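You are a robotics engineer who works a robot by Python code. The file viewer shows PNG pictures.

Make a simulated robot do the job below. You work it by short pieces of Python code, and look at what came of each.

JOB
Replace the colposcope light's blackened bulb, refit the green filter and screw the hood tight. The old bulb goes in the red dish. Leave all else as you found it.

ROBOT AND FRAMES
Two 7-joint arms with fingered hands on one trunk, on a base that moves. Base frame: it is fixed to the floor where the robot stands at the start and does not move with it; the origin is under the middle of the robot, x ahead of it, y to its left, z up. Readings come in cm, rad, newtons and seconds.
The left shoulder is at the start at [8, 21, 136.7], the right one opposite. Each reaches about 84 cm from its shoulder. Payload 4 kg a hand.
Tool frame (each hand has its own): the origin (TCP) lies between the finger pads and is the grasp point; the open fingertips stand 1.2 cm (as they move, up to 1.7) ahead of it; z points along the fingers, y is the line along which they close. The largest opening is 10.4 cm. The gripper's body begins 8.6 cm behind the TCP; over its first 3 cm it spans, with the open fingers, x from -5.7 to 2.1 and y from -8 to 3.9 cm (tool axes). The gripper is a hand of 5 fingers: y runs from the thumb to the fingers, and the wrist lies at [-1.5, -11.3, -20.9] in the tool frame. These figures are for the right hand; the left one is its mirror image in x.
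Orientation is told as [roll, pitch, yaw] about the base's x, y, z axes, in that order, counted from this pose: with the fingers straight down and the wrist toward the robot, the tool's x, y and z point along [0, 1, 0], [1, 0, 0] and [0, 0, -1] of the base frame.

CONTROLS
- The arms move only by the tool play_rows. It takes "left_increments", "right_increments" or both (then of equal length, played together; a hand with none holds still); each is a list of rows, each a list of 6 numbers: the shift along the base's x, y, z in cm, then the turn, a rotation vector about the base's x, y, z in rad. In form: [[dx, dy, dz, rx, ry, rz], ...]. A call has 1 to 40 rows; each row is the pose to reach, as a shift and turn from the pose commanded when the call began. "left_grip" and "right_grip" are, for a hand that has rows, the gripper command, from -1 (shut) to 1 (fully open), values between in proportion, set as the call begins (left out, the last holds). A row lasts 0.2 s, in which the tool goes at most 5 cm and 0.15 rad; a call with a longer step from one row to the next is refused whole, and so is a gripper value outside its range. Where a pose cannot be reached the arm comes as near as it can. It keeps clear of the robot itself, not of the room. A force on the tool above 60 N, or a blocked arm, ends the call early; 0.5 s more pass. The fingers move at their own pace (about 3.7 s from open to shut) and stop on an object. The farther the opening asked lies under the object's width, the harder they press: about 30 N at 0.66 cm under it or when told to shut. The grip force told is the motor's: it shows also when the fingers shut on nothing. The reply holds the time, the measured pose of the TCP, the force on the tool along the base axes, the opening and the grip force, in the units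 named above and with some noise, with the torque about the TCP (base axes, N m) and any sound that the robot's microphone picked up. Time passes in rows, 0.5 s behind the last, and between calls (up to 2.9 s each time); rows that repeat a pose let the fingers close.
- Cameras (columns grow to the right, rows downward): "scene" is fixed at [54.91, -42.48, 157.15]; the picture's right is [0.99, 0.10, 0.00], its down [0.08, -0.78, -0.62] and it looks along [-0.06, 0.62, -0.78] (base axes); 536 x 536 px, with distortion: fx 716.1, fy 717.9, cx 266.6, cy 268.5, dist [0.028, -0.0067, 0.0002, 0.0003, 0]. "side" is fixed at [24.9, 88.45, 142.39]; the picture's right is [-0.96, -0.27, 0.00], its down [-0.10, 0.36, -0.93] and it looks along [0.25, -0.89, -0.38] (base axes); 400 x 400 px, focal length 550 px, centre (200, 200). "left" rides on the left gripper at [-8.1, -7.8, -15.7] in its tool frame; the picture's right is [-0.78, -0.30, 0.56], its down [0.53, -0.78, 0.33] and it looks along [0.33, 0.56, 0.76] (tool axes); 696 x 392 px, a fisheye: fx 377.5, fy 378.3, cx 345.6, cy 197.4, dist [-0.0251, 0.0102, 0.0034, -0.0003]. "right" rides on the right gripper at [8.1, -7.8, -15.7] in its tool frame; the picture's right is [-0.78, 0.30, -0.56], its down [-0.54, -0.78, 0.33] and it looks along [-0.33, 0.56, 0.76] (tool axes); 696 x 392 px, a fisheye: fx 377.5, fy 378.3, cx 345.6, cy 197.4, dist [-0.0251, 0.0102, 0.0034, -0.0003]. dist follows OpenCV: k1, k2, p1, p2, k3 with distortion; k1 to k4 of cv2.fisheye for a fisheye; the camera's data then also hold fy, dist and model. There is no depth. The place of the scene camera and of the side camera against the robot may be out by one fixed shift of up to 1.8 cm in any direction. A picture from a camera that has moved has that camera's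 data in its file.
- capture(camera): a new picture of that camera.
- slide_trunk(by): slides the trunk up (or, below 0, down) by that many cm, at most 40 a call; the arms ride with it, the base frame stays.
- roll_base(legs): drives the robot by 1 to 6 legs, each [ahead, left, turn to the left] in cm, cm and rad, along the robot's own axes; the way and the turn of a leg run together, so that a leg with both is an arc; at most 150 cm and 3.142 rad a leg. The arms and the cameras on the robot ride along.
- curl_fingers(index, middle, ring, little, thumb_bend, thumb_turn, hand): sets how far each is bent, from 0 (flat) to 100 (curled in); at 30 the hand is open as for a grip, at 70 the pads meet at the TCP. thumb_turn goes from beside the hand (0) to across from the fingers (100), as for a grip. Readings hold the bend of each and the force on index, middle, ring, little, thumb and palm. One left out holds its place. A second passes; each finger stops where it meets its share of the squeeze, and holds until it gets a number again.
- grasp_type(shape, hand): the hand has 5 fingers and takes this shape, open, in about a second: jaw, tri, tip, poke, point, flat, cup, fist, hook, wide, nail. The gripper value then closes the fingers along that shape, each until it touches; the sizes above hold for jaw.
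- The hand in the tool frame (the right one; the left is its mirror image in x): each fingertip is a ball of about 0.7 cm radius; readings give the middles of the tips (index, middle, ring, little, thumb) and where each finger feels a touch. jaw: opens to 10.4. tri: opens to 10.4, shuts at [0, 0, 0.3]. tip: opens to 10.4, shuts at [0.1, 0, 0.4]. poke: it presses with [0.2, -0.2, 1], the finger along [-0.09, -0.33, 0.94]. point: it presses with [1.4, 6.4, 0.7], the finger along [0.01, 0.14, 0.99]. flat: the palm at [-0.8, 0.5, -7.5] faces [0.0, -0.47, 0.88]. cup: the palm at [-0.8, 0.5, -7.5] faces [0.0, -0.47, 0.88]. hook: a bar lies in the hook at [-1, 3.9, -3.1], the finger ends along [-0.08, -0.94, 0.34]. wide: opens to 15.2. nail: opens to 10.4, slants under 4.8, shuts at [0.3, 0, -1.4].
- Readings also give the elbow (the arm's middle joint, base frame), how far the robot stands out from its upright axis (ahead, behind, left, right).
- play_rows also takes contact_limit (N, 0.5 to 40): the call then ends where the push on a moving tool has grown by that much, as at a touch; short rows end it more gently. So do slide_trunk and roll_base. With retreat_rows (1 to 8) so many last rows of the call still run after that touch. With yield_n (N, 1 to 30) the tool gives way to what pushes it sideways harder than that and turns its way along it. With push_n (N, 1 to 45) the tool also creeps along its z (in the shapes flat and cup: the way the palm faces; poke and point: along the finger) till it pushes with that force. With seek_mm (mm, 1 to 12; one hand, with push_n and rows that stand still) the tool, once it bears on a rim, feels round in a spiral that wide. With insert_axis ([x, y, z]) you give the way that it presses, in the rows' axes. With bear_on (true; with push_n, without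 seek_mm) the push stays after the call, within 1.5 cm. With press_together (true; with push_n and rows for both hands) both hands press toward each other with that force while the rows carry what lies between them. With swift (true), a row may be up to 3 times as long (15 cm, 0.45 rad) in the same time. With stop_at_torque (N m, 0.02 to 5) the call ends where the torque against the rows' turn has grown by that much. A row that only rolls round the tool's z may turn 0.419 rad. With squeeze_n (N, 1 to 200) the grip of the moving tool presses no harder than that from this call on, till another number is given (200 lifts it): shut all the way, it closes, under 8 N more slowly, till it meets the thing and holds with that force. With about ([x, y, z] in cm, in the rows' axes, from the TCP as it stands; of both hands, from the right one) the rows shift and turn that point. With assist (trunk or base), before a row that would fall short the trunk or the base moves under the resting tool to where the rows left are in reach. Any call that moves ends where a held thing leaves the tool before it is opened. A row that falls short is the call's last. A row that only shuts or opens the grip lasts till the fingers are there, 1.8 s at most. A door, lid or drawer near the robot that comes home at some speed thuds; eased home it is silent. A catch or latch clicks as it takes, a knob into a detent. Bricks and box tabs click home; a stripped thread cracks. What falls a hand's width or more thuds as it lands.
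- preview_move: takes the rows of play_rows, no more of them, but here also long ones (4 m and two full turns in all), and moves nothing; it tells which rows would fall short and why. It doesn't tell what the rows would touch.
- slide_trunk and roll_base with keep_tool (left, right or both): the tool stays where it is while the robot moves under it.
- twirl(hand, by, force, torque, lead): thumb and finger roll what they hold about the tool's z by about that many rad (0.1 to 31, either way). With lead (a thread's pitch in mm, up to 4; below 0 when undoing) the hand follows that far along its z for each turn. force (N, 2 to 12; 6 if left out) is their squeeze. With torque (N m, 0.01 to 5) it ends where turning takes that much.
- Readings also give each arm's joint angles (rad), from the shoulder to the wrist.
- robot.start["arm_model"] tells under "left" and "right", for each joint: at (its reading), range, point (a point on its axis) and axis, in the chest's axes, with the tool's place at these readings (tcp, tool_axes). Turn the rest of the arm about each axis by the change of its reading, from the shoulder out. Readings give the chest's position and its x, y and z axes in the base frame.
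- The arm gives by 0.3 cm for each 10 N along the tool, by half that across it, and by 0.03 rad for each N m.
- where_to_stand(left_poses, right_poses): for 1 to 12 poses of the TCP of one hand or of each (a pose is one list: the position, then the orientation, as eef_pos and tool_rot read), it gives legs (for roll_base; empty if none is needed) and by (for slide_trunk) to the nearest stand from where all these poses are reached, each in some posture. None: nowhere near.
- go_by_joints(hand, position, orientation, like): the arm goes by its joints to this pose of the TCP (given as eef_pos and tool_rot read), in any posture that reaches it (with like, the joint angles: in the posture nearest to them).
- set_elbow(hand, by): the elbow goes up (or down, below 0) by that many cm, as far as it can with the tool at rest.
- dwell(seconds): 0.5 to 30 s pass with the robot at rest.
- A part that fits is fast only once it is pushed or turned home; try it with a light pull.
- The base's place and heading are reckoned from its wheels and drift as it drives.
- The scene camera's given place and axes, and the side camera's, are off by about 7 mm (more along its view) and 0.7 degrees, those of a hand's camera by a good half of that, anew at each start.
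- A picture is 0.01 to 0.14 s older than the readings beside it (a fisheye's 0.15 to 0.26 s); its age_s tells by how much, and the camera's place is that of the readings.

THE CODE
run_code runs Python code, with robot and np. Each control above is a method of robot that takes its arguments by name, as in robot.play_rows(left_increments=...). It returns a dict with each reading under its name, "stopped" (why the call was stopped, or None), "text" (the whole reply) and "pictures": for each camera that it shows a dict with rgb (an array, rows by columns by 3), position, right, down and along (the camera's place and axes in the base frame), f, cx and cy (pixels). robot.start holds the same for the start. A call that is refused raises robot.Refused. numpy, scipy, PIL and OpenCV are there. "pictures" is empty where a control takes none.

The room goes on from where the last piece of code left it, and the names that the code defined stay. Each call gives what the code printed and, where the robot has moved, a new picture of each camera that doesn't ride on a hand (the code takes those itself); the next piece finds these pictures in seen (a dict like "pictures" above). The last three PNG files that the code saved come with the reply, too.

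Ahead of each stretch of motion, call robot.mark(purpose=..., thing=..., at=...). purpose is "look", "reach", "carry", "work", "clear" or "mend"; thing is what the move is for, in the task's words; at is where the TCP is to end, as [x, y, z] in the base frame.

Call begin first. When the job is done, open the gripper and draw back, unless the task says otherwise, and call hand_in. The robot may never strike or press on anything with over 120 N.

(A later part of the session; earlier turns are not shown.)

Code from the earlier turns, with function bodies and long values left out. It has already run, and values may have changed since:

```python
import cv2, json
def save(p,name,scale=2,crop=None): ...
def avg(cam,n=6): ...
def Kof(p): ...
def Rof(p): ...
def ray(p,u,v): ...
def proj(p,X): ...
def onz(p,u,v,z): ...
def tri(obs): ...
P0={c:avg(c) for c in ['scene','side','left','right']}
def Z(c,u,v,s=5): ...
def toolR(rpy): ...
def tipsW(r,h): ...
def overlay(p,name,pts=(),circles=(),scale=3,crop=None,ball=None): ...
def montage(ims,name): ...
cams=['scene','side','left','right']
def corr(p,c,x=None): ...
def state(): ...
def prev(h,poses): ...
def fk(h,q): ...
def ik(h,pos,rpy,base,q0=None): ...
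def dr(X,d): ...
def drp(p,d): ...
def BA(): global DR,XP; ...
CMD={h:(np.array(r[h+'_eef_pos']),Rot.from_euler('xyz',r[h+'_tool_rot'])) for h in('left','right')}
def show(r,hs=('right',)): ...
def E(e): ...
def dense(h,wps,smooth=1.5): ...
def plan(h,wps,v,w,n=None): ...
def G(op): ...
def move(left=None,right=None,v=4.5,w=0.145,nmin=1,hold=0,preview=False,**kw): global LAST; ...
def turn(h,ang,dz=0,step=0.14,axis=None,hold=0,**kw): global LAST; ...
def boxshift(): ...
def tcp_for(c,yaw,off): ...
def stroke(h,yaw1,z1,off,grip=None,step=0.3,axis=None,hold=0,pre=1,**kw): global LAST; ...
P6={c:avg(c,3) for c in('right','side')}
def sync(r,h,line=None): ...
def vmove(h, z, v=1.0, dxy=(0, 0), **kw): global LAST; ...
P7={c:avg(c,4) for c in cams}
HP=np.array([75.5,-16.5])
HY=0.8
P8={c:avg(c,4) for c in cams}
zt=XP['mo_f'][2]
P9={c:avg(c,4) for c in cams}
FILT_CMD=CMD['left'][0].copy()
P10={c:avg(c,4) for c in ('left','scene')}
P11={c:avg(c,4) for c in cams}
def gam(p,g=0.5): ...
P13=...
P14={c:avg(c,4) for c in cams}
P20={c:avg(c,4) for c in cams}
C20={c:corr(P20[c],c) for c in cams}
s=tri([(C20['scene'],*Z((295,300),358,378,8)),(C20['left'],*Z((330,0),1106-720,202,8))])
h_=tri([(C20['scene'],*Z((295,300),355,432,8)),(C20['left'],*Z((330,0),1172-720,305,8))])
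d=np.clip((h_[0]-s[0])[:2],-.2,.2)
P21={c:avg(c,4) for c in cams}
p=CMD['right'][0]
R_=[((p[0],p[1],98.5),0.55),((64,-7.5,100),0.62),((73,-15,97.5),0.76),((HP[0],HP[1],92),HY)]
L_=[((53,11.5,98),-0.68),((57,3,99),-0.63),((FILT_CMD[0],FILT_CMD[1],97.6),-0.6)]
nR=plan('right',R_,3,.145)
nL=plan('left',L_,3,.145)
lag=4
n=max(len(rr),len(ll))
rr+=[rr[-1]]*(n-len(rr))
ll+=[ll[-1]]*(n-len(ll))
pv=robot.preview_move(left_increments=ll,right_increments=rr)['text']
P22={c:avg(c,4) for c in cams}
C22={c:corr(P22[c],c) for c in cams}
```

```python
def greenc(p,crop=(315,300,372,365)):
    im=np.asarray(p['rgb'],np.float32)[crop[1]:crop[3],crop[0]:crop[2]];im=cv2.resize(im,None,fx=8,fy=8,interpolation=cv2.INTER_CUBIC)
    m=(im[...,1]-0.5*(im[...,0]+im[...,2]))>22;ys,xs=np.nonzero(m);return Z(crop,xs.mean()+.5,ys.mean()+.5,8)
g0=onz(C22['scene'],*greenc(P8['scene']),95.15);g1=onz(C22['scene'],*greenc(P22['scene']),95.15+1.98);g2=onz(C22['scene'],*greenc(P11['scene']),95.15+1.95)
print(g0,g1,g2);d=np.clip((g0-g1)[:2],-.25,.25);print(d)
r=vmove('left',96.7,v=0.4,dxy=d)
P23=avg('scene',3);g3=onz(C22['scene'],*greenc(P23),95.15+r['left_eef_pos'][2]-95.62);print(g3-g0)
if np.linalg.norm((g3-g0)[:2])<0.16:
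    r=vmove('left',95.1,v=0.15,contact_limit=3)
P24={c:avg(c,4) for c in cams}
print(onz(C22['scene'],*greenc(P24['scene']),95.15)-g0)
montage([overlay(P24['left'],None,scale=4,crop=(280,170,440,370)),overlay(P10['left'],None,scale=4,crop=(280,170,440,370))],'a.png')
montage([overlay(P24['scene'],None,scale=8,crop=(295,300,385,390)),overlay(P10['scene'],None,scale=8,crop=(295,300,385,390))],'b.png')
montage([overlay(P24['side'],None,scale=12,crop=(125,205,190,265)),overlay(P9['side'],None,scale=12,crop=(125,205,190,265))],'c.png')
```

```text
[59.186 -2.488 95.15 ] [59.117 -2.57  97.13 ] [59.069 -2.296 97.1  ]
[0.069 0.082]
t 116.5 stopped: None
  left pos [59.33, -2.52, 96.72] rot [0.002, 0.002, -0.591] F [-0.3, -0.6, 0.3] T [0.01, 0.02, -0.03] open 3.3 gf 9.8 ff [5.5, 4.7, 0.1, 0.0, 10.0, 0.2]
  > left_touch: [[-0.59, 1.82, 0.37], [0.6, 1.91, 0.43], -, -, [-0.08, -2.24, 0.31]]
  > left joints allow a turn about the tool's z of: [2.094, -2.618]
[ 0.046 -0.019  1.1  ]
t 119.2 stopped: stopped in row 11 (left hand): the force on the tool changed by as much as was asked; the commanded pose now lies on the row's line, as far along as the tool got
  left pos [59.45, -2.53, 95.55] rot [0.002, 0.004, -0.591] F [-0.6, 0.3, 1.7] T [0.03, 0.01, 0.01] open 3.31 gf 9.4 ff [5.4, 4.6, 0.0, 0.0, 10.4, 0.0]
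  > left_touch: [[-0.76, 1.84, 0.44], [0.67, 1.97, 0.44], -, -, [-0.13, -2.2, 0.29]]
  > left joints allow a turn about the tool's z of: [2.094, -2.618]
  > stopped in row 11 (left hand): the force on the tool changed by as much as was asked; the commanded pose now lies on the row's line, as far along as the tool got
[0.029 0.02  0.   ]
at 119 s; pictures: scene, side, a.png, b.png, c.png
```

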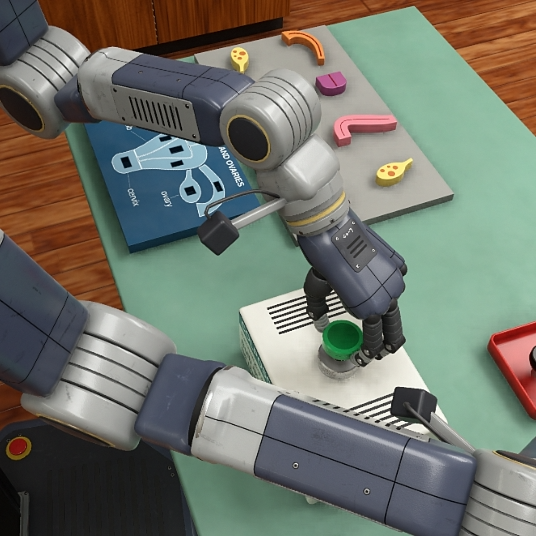

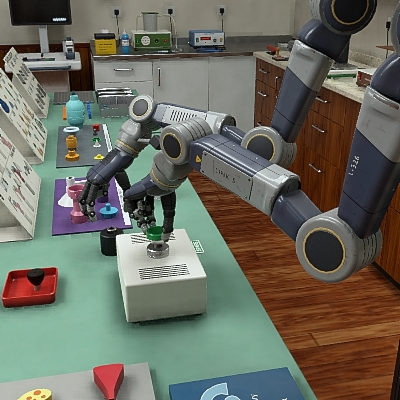

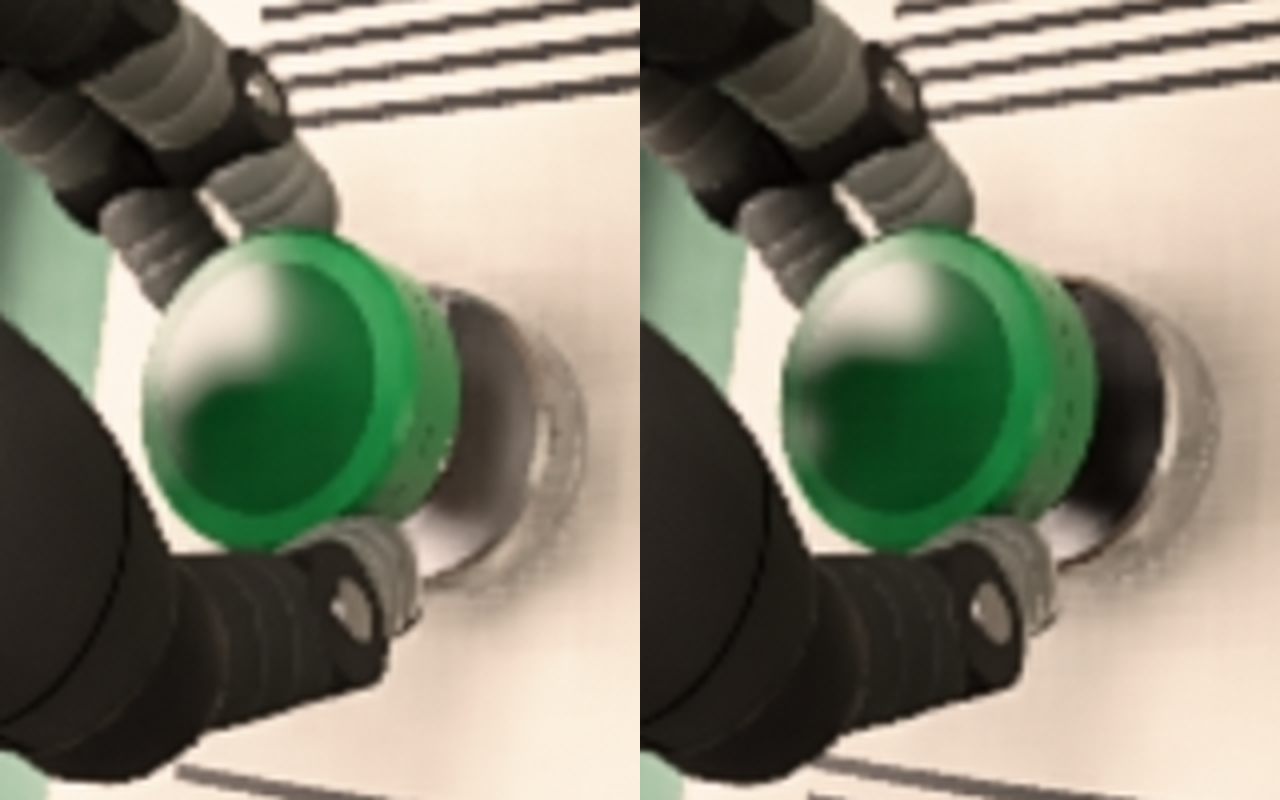

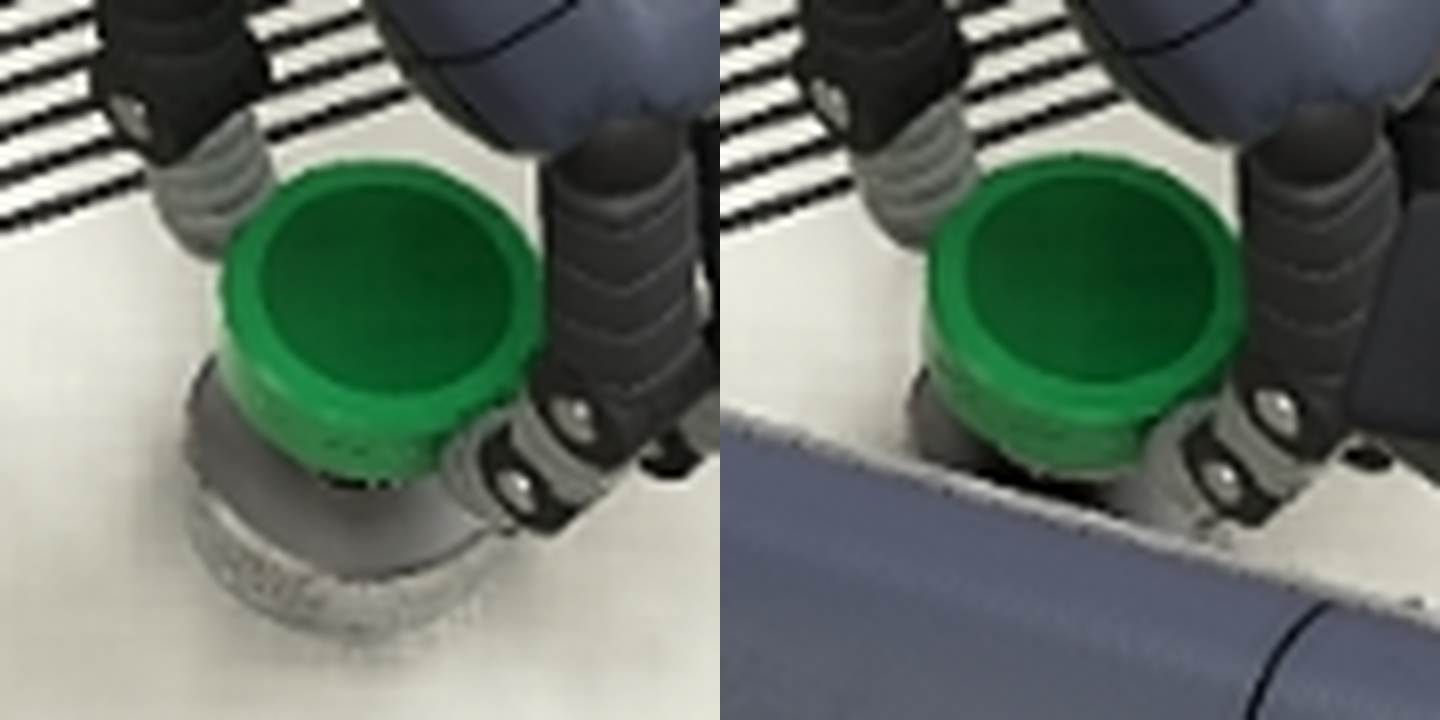

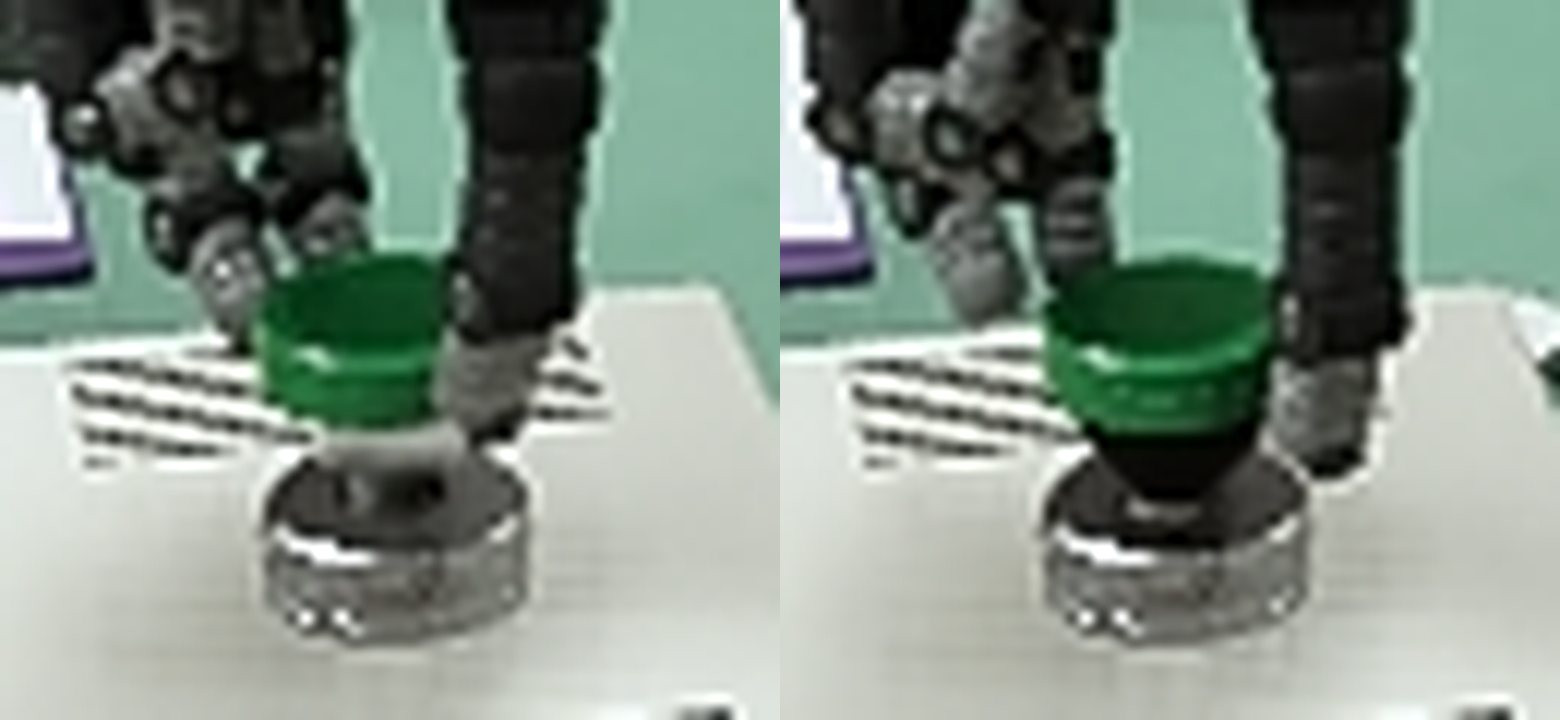

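```python
robot.mark(purpose='clear',thing='green filter',at=[43,20,99])
r=move(left=[(CMD['left'][0],-0.6)],left_grip=G(7))
p=CMD['left'][0]
L_=[((p[0],p[1],99),-0.6),((55,4,101),-0.63),((43,20,99),-0.7)]
R_=[((HP[0],HP[1],85.45),HY)]
move(left=L_,right=R_,v=3.2,preview=True)
robot.mark(purpose='reach',thing='hood',at=[HP[0],HP[1],85.45])
r=move(left=L_,right=R_,v=3.2)
P25={c:avg(c,4) for c in cams}
print('filter shift',onz(C22['scene'],*greenc(P25['scene']),95.15)-g0)
save(P25['left'],'a.png')
montage([overlay(P25['right'],None,scale=4,crop=(240,170,420,360)),overlay(P8['right'],None,scale=4,crop=(240,170,420,360))],'b.png')
montage([overlay(P25['side'],None,scale=12,crop=(135,215,180,265)),overlay(P8['side'],None,scale=12,crop=(135,215,180,265)),overlay(P25['scene'],None,scale=8,crop=(310,310,372,385))],'c.png')
```

```text
t 120.7 stopped: None
  left pos [59.48, -2.53, 95.5] rot [0.002, 0.002, -0.591] F [0.1, 0.2, -0.7] T [0.0, -0.01, 0.02] open 7.13 gf 0.1 ff [0.0, 0.2, 0.1, 0.0, 0.0, 0.0]
  > left_mean force: [-0.1, -0.05, 0.31]
  > right_mean force: [-0.11, -0.04, 0.08]
  > left joints allow a turn about the tool's z of: [2.094, -2.618]
13 every row is in reach
left fingertips at the last pose, as now bent (base frame): [[45.6, 16.6, 98.6], [46.6, 17.8, 98.6], [43.9, 22.3, 104.7], [44.6, 23.2, 105.2], [39.6, 22.6, 98.6]]
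right fingertips at the last pose, as now bent (base frame): [[77.8, -13.0, 84.9], [79.1, -14.3, 84.9], [77.0, -18.8, 90.9], [77.7, -19.6, 91.6], [72.7, -19.6, 85.1]]
t 124.4 stopped: None
  left pos [42.8, 19.83, 98.95] rot [0.006, 0.0, -0.695] F [0.2, -0.4, -0.2] T [0.0, 0.02, 0.02] open 7.14 gf 0.1 ff [0.1, 0.1, 0.0, 0.0, 0.0, 0.0]
  right pos [75.6, -16.52, 85.37] rot [0.001, 0.006, 0.8] F [0.3, 0.0, 0.2] T [0.01, -0.01, -0.01] open 7.03 gf 0.1 ff [0.0, 0.0, 0.0, 0.1, 0.1, 0.1]
  > left joints allow a turn about the tool's z of: [0.524, -2.094]
  > right joints allow a turn about the tool's z of: [2.618, -1.047]
filter shift [ 0.075 -0.034  0.   ]
at 124 s; pictures: scene, side, a.png, b.png, c.png
```

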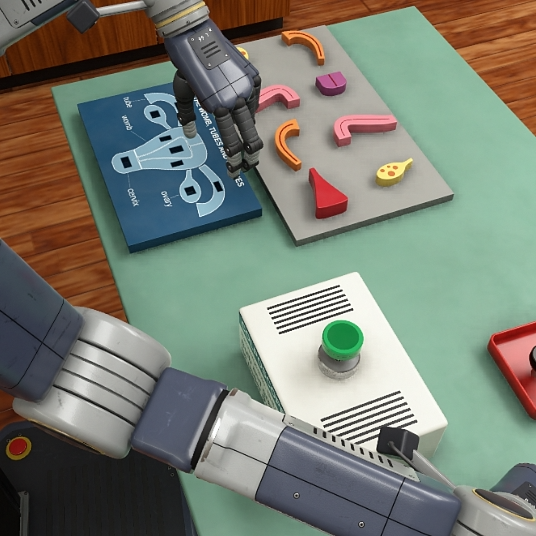

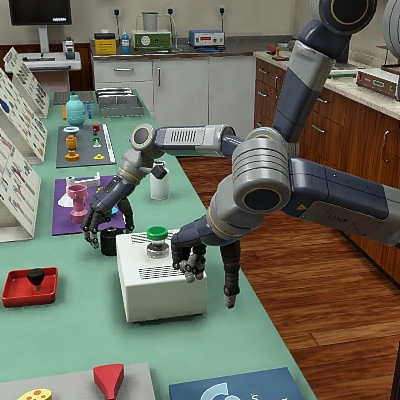

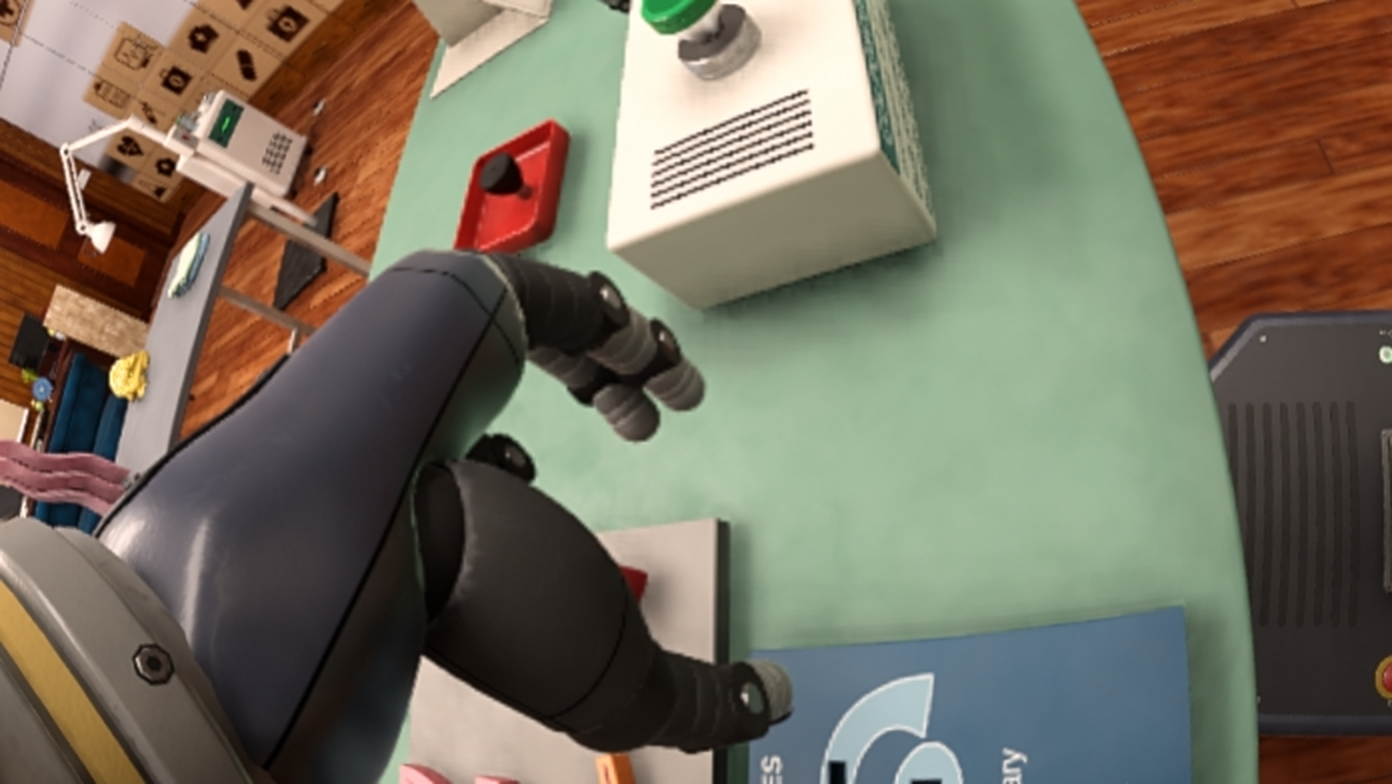

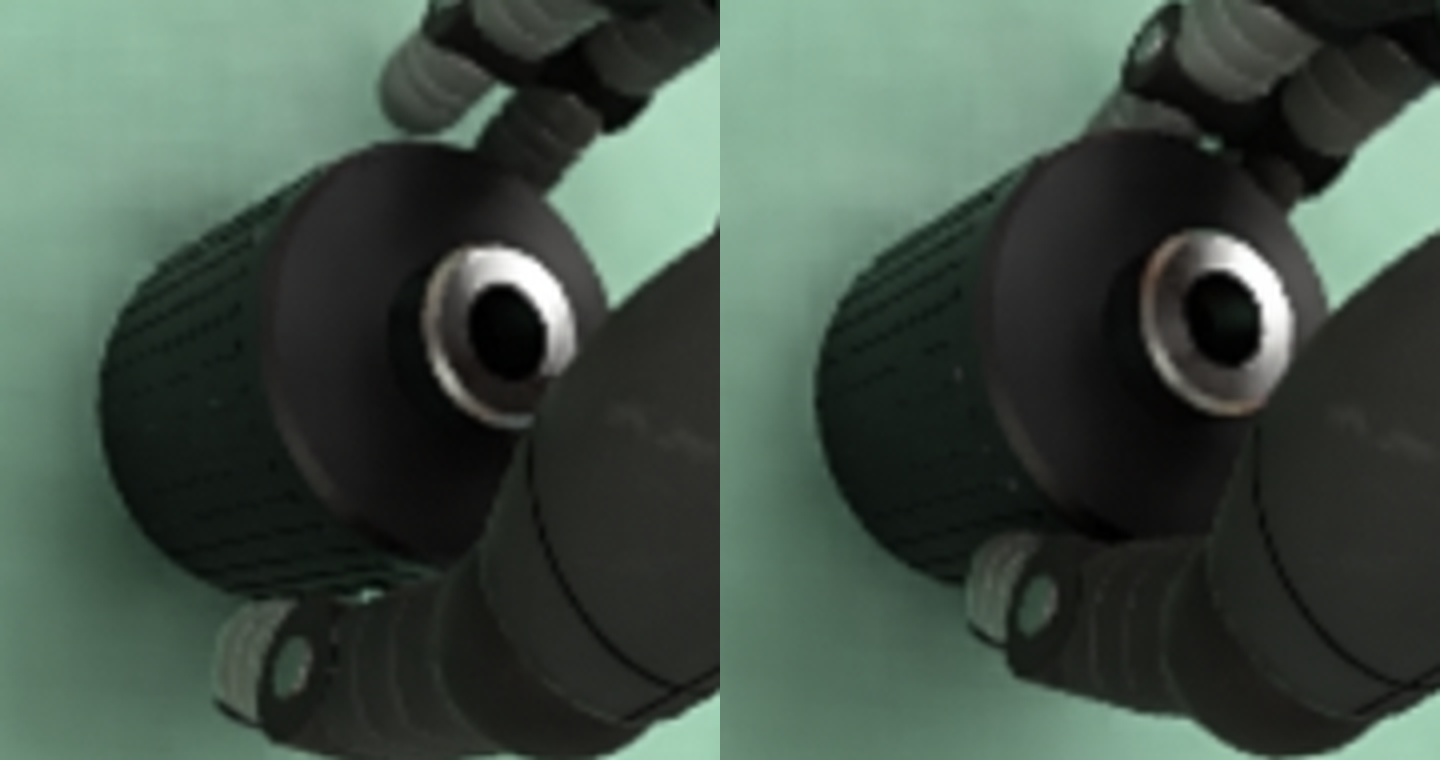

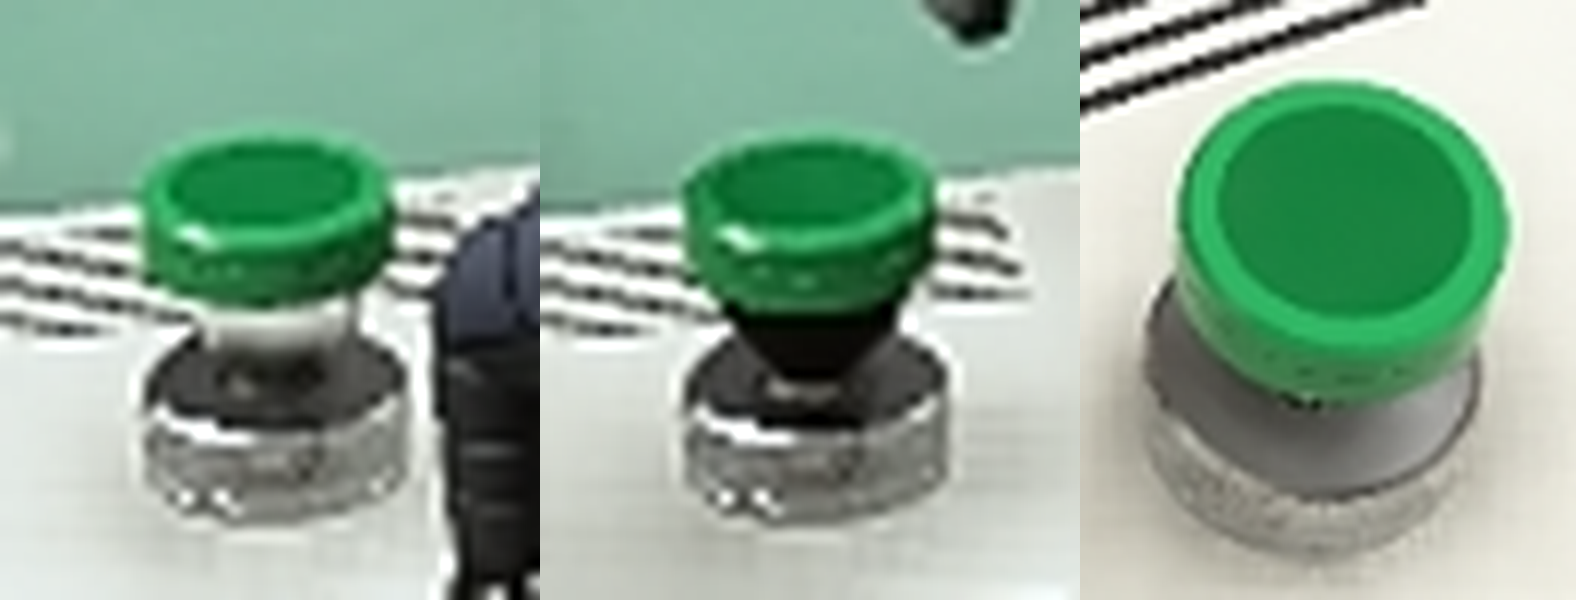

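```python
r=move(right=[(CMD['right'][0],HY)],right_grip=-1,squeeze_n=25);print(r['right_fingertips']);ZG=r['right_eef_pos'][2]
robot.mark(purpose='carry',thing='hood',at=[59.2,-2.4,95.4])
R_=[((HP[0],HP[1],91),HY+.05),((72.5,-14,97.5),1.05),((66,-8.3,101),1.4),((61,-4,101),1.62),((59.15,-2.4,100.2),1.7)]
move(right=R_,v=3.2,preview=True)
r=move(right=R_,v=3.2);print(r['right_joint angles'])
P26={c:avg(c,4) for c in cams};C26={c:corr(P26[c],c) for c in cams}
zb=r['right_eef_pos'][2]-(ZG-82.1);print('hood bottom',zb)
ax=np.array([59.17,-2.54])
circ=[((*ax,zb),2.66),((*ax,zb+5),2.6),((*ax,zt+1.4),2.2)]
montage([overlay(C26['scene'],None,circles=circ,scale=8,crop=(300,280,385,385)),overlay(C26['side'],None,circles=circ,scale=12,crop=(135,190,180,262))],'a.png')
montage([overlay(P26['right'],None,scale=4,crop=(220,180,400,360)),overlay(P7['right'],None,scale=4,crop=(220,180,400,360))],'b.png')
```

```text
t 126.3 stopped: None
  right pos [75.6, -16.53, 85.35] rot [0.001, 0.006, 0.8] F [0.1, 0.7, -0.9] T [0.03, 0.0, 0.0] open 4.11 gf 25.0 ff [11.9, 12.6, 0.0, 0.1, 24.2, 0.0]
  > left_mean force: [0.12, 0.07, 0.08]
  > right_mean force: [0.07, 0.02, 0.14]
  > right_touch: [[0.8, 2.35, 0.41], [-0.75, 2.31, 0.39], -, -, [0.18, -2.87, 0.28]]
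  > right joints allow a turn about the tool's z of: [2.618, -1.047]
[[0.79, 2.86, 0.46], [-0.89, 2.66, 0.35], [-2.43, -0.7, -5.97], [-3.63, -0.71, -6.61], [-0.01, -3.3, 0.23]]
13 every row is in reach
right fingertips at the last pose, as now bent (base frame): [[58.1, 0.2, 99.7], [59.8, 0.3, 99.7], [61.8, -2.8, 106.1], [62.9, -2.7, 106.7], [59.7, -5.8, 99.8]]
t 129.6 stopped: None
  right pos [59.12, -2.44, 100.17] rot [-0.002, 0.003, 1.7] F [-0.1, -0.3, -0.8] T [0.0, -0.01, -0.04] open 4.02 gf 25.4 ff [11.9, 12.8, 0.1, 0.0, 24.5, 0.1]
  > right_touch: [[0.84, 2.35, 0.41], [-0.81, 2.26, 0.38], -, -, [-0.02, -2.85, 0.26]]
  > right joints allow a turn about the tool's z of: [4.712, -2.618]
[-0.267, 0.337, 0.394, 1.658, 0.545, -1.881, -1.325]
hood bottom 96.92
at 130 s; pictures: scene, side, a.png, b.png
```

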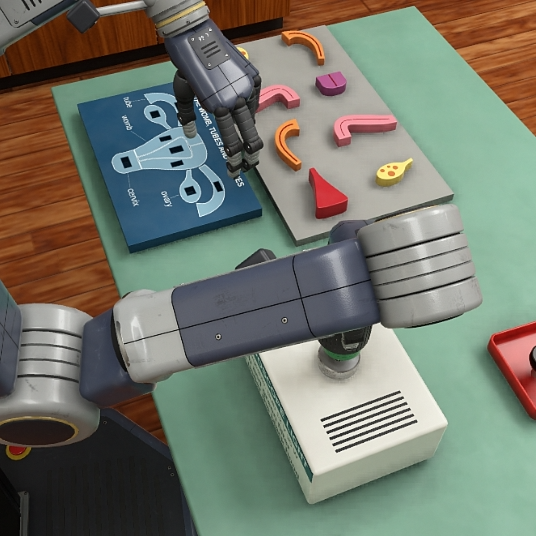

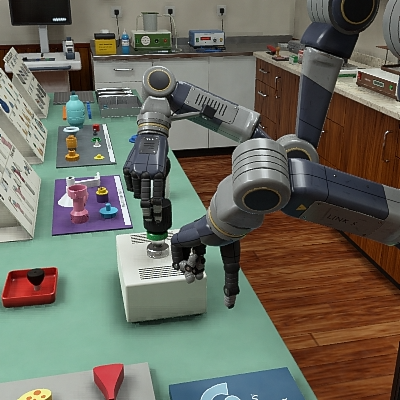

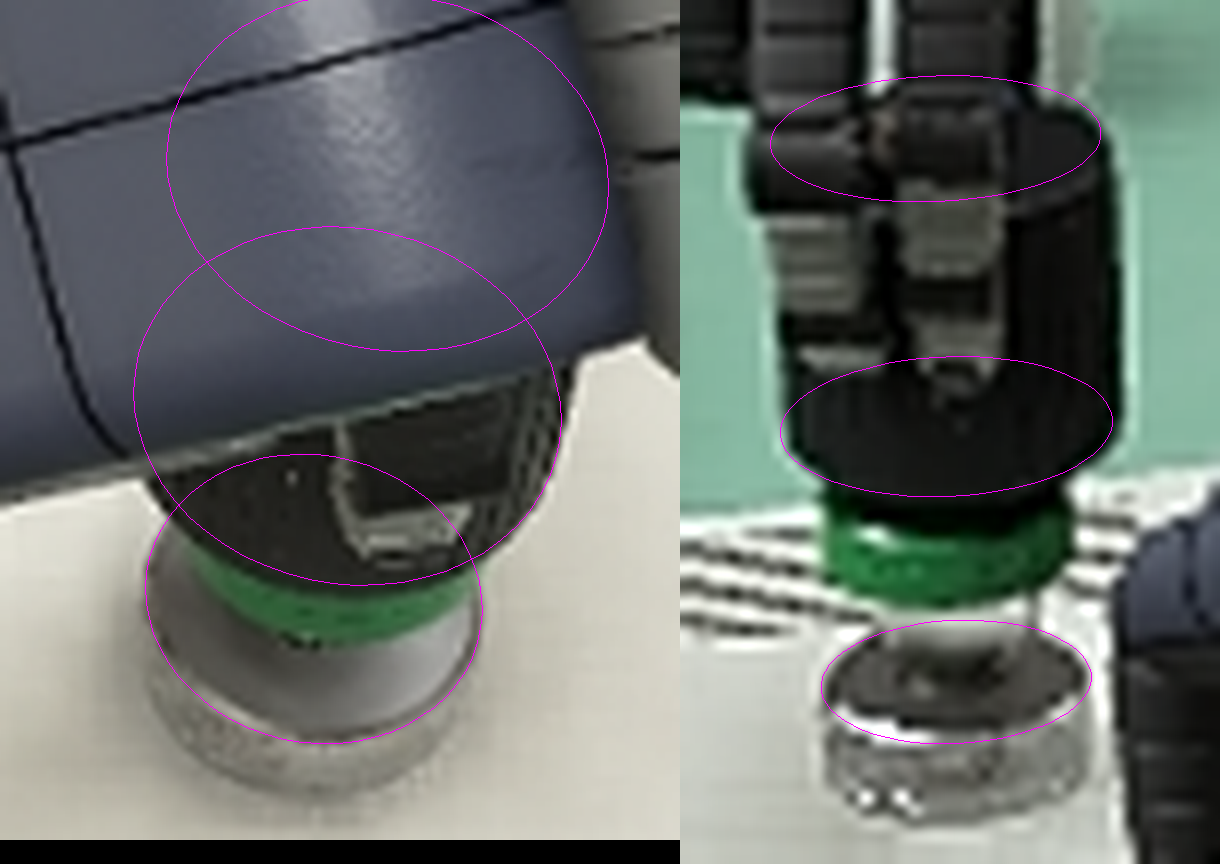

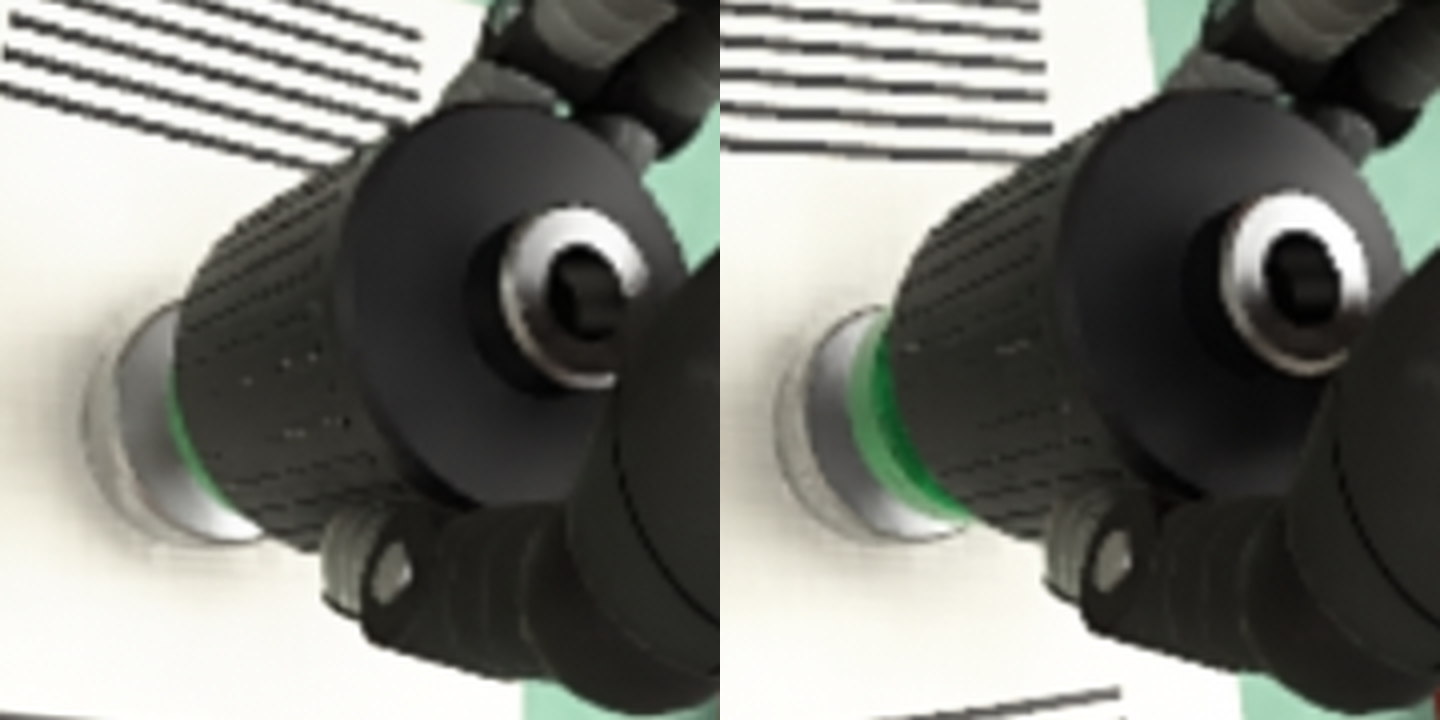

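```python
p0,r0=CMD['right']
zs=[99.8,99.4,99.05,98.7,98.3,97.8,97.3,96.8,96.4,96.1,95.9,95.7,95.5,95.3,95.1,94.9,94.7]
rows=[[0.05*min(1,(i+1)/2),0.16*min(1,(i+1)/2),z-p0[2],0,0,0] for i,z in enumerate(zs)]
r=robot.play_rows(right_increments=[[float(x) for x in q] for q in rows],contact_limit=3);show(r)
CMD['right']=(np.array([p0[0]+.05,p0[1]+.16,r['right_eef_pos'][2] if r['stopped'] else zs[-1]]),r0)
P27={c:avg(c,4) for c in cams};C27={c:corr(P27[c],c) for c in cams}
zb=r['right_eef_pos'][2]-(ZG-82.1);print('hood bottom',zb)
circ=[((*ax,zb),2.66),((*ax,zb+5),2.6)]
montage([overlay(C27['scene'],None,circles=circ,scale=8,crop=(300,300,385,390)),overlay(P27['side'],None,scale=12,crop=(135,215,180,265)),overlay(P6['side'],None,scale=12,crop=(135,215,180,265))],'a.png')
montage([overlay(P27['right'],None,scale=4,crop=(220,180,400,360)),overlay(P27['left'],None,scale=9,crop=(315,0,395,55))],'b.png')
```

```text
t 133.2 stopped: stopped in row 16 (right hand): the force on the tool changed by as much as was asked; the commanded pose now lies on the row's line, as far along as the tool got
  right pos [59.23, -2.25, 95.3] rot [-0.002, 0.003, 1.698] F [-0.5, -1.2, -0.9] T [-0.05, 0.0, -0.06] open 3.97 gf 24.7 ff [10.8, 12.3, 0.0, 0.0, 24.5, 0.0]
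  > right_touch: [[0.77, 2.42, 0.44], [-0.82, 2.31, 0.34], -, -, [0.0, -2.87, 0.38]]
  > right joints allow a turn about the tool's z of: [4.712, -2.618]
  > stopped in row 16 (right hand): the force on the tool changed by as much as was asked; the commanded pose now lies on the row's line, as far along as the tool got
hood bottom 92.05
at 133 s; pictures: scene, side, a.png, b.png
```

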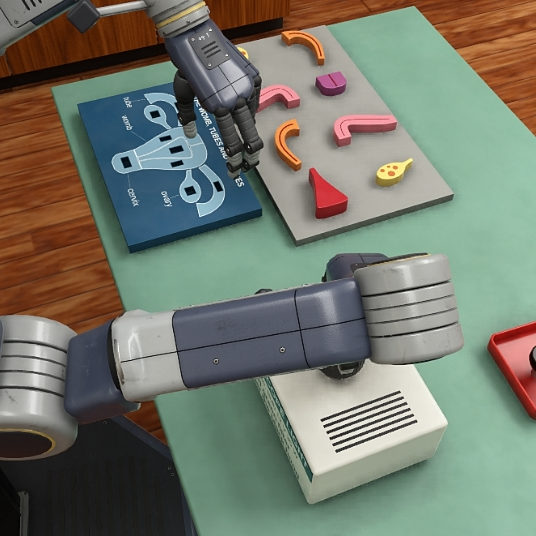

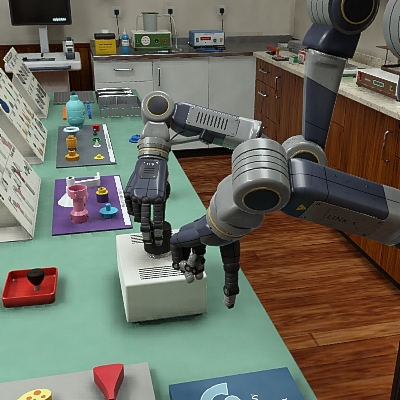

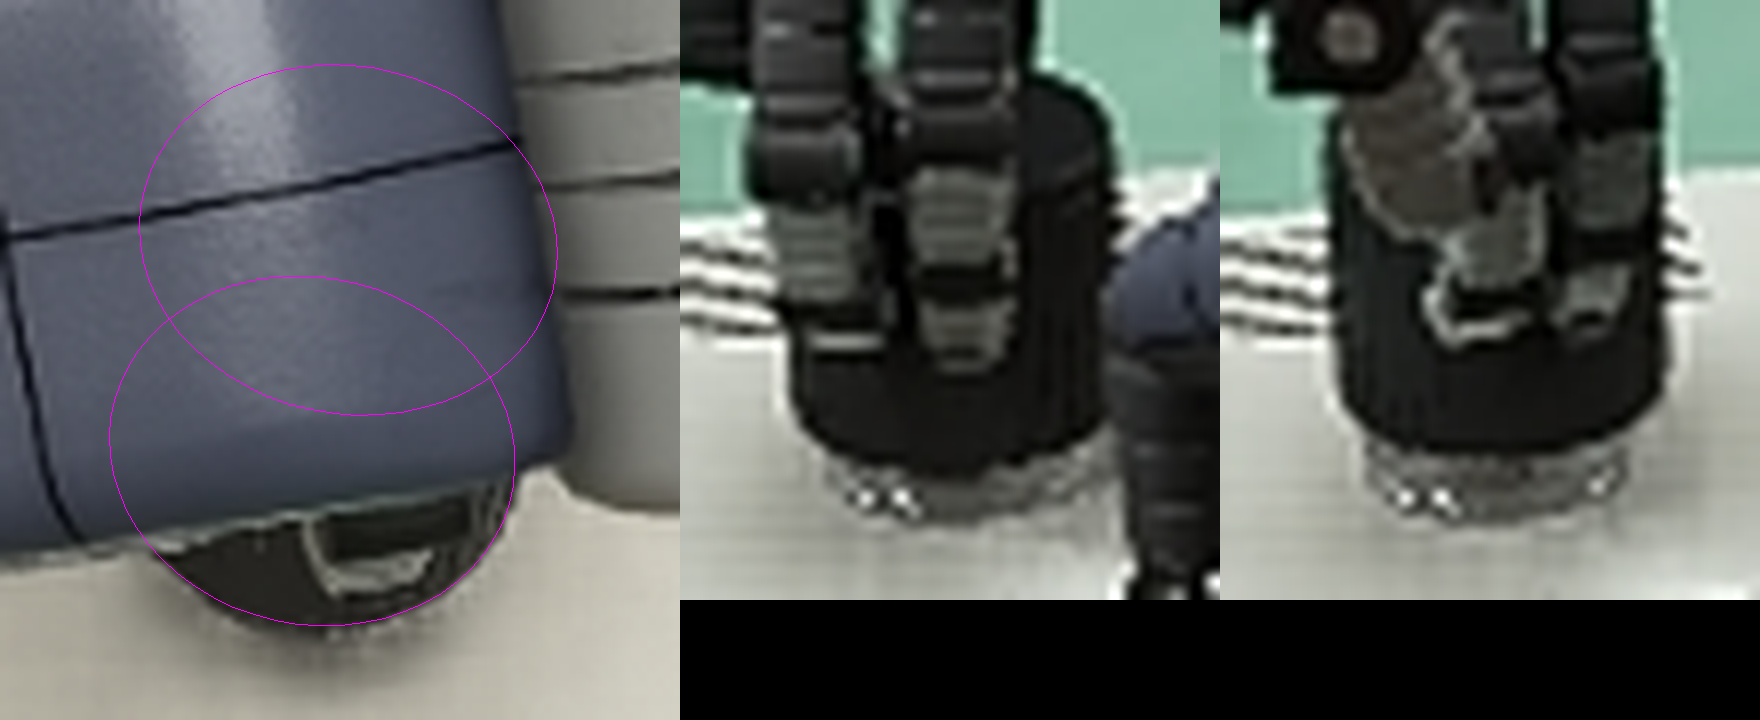

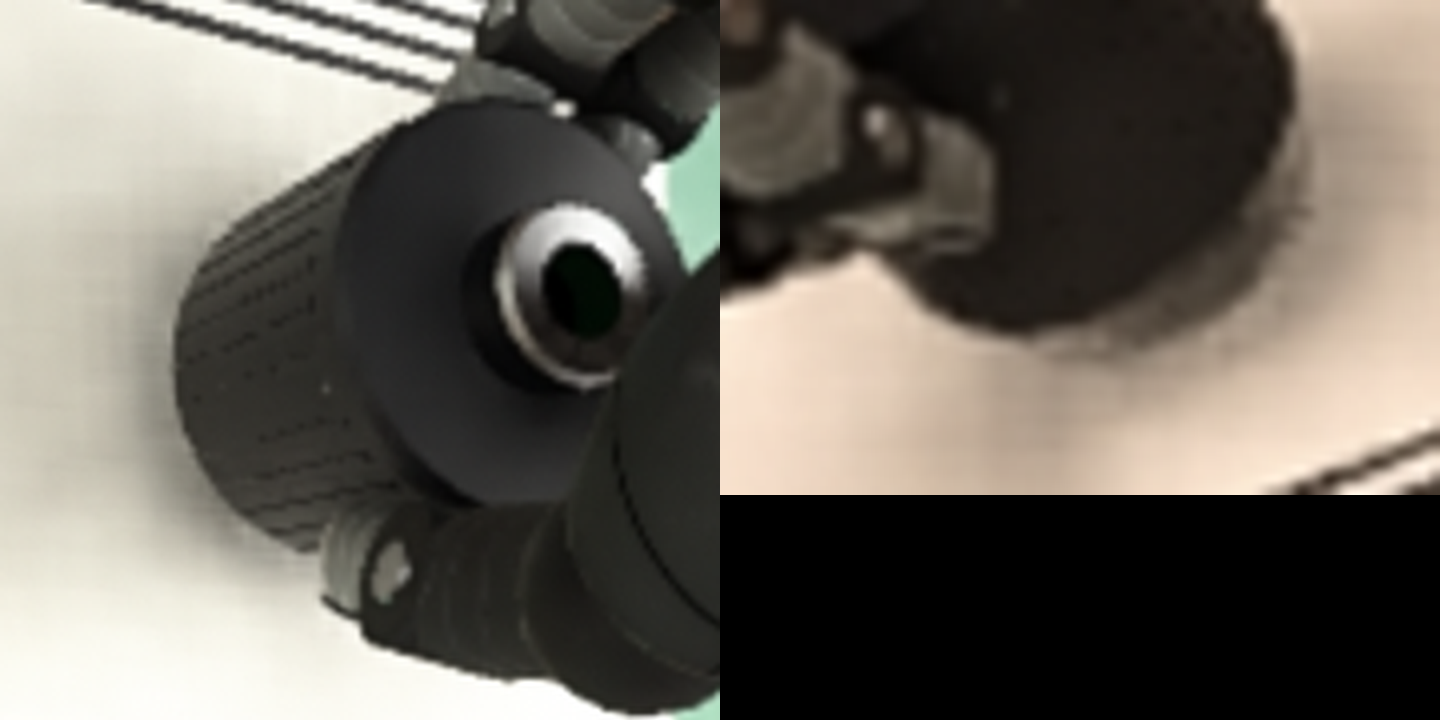

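```python
hx,hy=59.09,-2.50
robot.mark(purpose='work',thing='hood',at=[hx,hy,95.15])
r=stroke('right',-1.1,CMD['right'][0][2]-0.13,(0.08,-0.22),step=0.2,push_n=4,stop_at_torque=0.35)
boxshift()
P28={c:avg(c,4) for c in cams}
montage([overlay(P27['side'],None,scale=12,crop=(135,215,180,265)),overlay(P28['side'],None,scale=12,crop=(135,215,180,265)),overlay(P28['right'],None,scale=3,crop=(220,180,400,360))],'a.png')
```

```text
t 136.4 stopped: None
  right pos [59.26, -2.75, 95.25] rot [0.006, 0.001, -1.103] F [-0.1, 0.6, 3.3] T [0.03, 0.03, 0.03] open 3.97 gf 25.1 ff [12.0, 12.6, 0.1, 0.0, 25.2, 0.0]
  > right_touch: [[0.75, 2.43, 0.44], [-0.77, 2.15, 0.43], -, -, [0.09, -2.86, 0.25]]
  > right joints allow a turn about the tool's z of: [1.92, -5.411]
box corner shift px [array([-0.06, -0.04]), array([ 0.02, -0.06])]
at 136 s; pictures: scene, side, a.png
```

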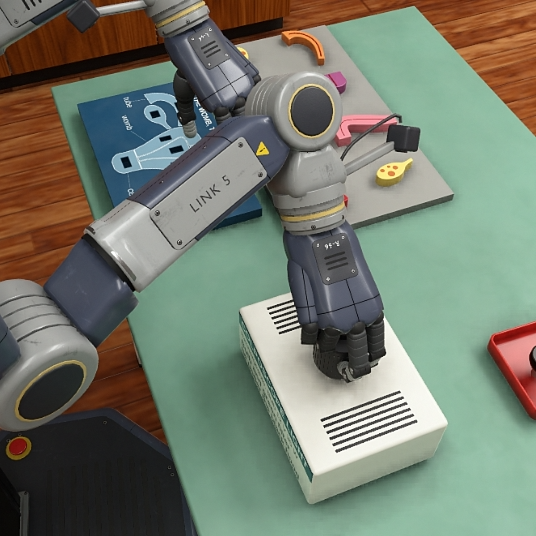

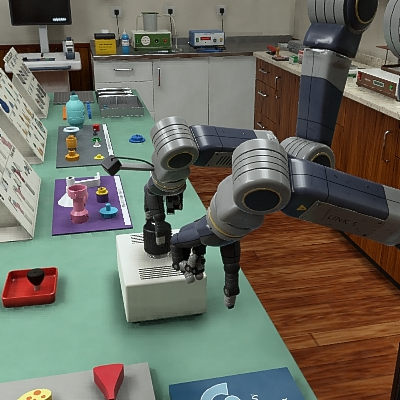

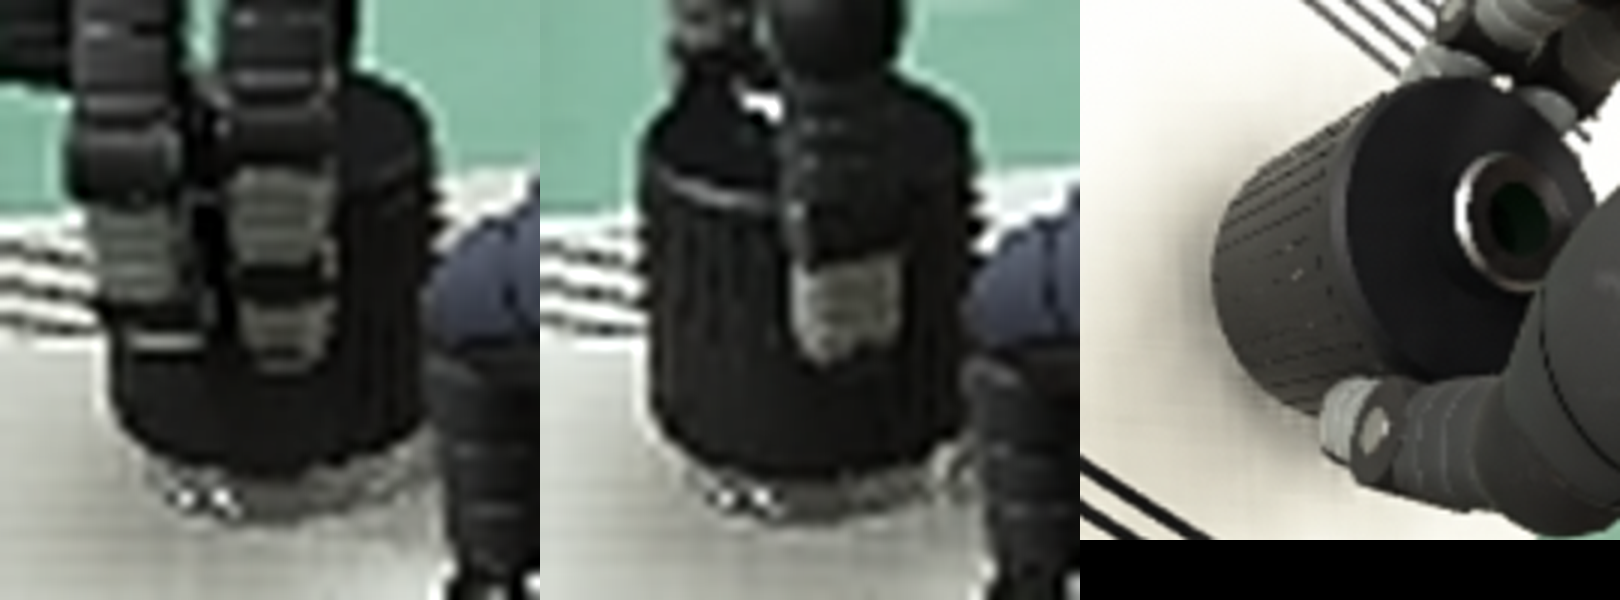

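```python
CMD['right']=(np.r_[tcp_for((hx,hy),-1.1,(0.08,-0.22)),95.15],E(-1.1))
hx,hy=59.05,-2.51
OFF=(0.1,-0.12)
z=95.15
for i in range(2):
    r=stroke('right',2.15,z,OFF,grip=G(6.8),step=0.36)
    if r['stopped']: break
    r=move(right=[(CMD['right'][0],CMD['right'][1])],right_grip=-1,squeeze_n=25)
    z-=0.16
    r=stroke('right',-1.2,z-0.04,OFF,step=0.27,stop_at_torque=0.35)
    if r['stopped']: break
boxshift()
P29={c:avg(c,4) for c in cams}
montage([overlay(p['side'],None,scale=12,crop=(135,215,180,265)) for p in(P28,P29,P0)],'a.png')
```

```text
t 140.3 stopped: None
  right pos [58.97, -2.38, 95.03] rot [-0.002, 0.004, 2.154] F [-0.2, 0.2, 0.2] T [-0.03, -0.03, 0.03] open 7.0 gf 0.0 ff [0.0, 0.0, 0.0, 0.0, 0.1, 0.1]
  > right joints allow a turn about the tool's z of: [5.061, -2.094]
t 142.0 stopped: None
  right pos [58.98, -2.35, 95.01] rot [-0.001, 0.005, 2.148] F [-0.9, 1.5, -0.3] T [0.0, 0.03, -0.02] open 4.22 gf 25.0 ff [12.2, 12.9, 0.0, 0.0, 24.0, 0.0]
  > left_mean force: [-0.22, -0.06, -0.03]
  > right_mean force: [-0.26, 0.44, 0.04]
  > right_touch: [[0.8, 2.48, 0.41], [-0.76, 2.54, 0.41], -, -, [-0.01, -2.72, 0.29]]
  > right joints allow a turn about the tool's z of: [5.061, -2.094]
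t 145.2 stopped: None
  right pos [59.15, -2.62, 94.92] rot [0.005, 0.001, -1.204] F [4.0, 2.2, 2.1] T [-0.03, -0.01, 0.02] open 4.03 gf 25.2 ff [12.7, 11.9, 0.0, 0.0, 25.0, 0.0]
  > right_touch: [[0.79, 2.41, 0.4], [-0.69, 2.48, 0.42], -, -, [0.04, -2.85, 0.24]]
  > right joints allow a turn about the tool's z of: [1.745, -3.491]
t 149.5 stopped: None
  right pos [59.24, -2.4, 94.88] rot [-0.001, 0.002, 2.153] F [-0.9, 0.3, -0.3] T [0.0, -0.02, 0.01] open 6.91 gf 0.1 ff [0.0, 0.0, 0.0, 0.0, 0.0, 0.0]
  > right joints allow a turn about the tool's z of: [5.061, -2.094]
t 151.2 stopped: None
  right pos [59.22, -2.4, 94.88] rot [0.0, 0.002, 2.147] F [0.3, -0.1, 0.4] T [-0.01, -0.02, 0.03] open 4.19 gf 25.5 ff [11.9, 12.7, 0.0, 0.0, 23.5, 0.0]
  > left_mean force: [0.09, -0.11, 0.02]
  > right_mean force: [-0.24, 0.63, 0.05]
  > right_touch: [[0.75, 2.44, 0.4], [-0.79, 2.51, 0.32], -, -, [0.02, -2.65, 0.3]]
  > right joints allow a turn about the tool's z of: [5.061, -2.094]
t 154.3 stopped: None
  right pos [59.12, -2.65, 94.82] rot [0.001, 0.002, -1.197] F [2.8, 1.1, 0.5] T [-0.06, 0.0, 0.01] open 3.98 gf 24.8 ff [11.5, 12.7, 0.1, 0.0, 24.1, 0.1]
  > right_touch: [[0.79, 2.52, 0.42], [-0.63, 2.44, 0.32], -, -, [-0.04, -2.83, 0.27]]
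  > right joints allow a turn about the tool's z of: [1.745, -3.491]
box corner shift px [array([-0.05, -0.06]), array([ 0.03, -0.09])]
at 154 s; pictures: scene, side, a.png
```

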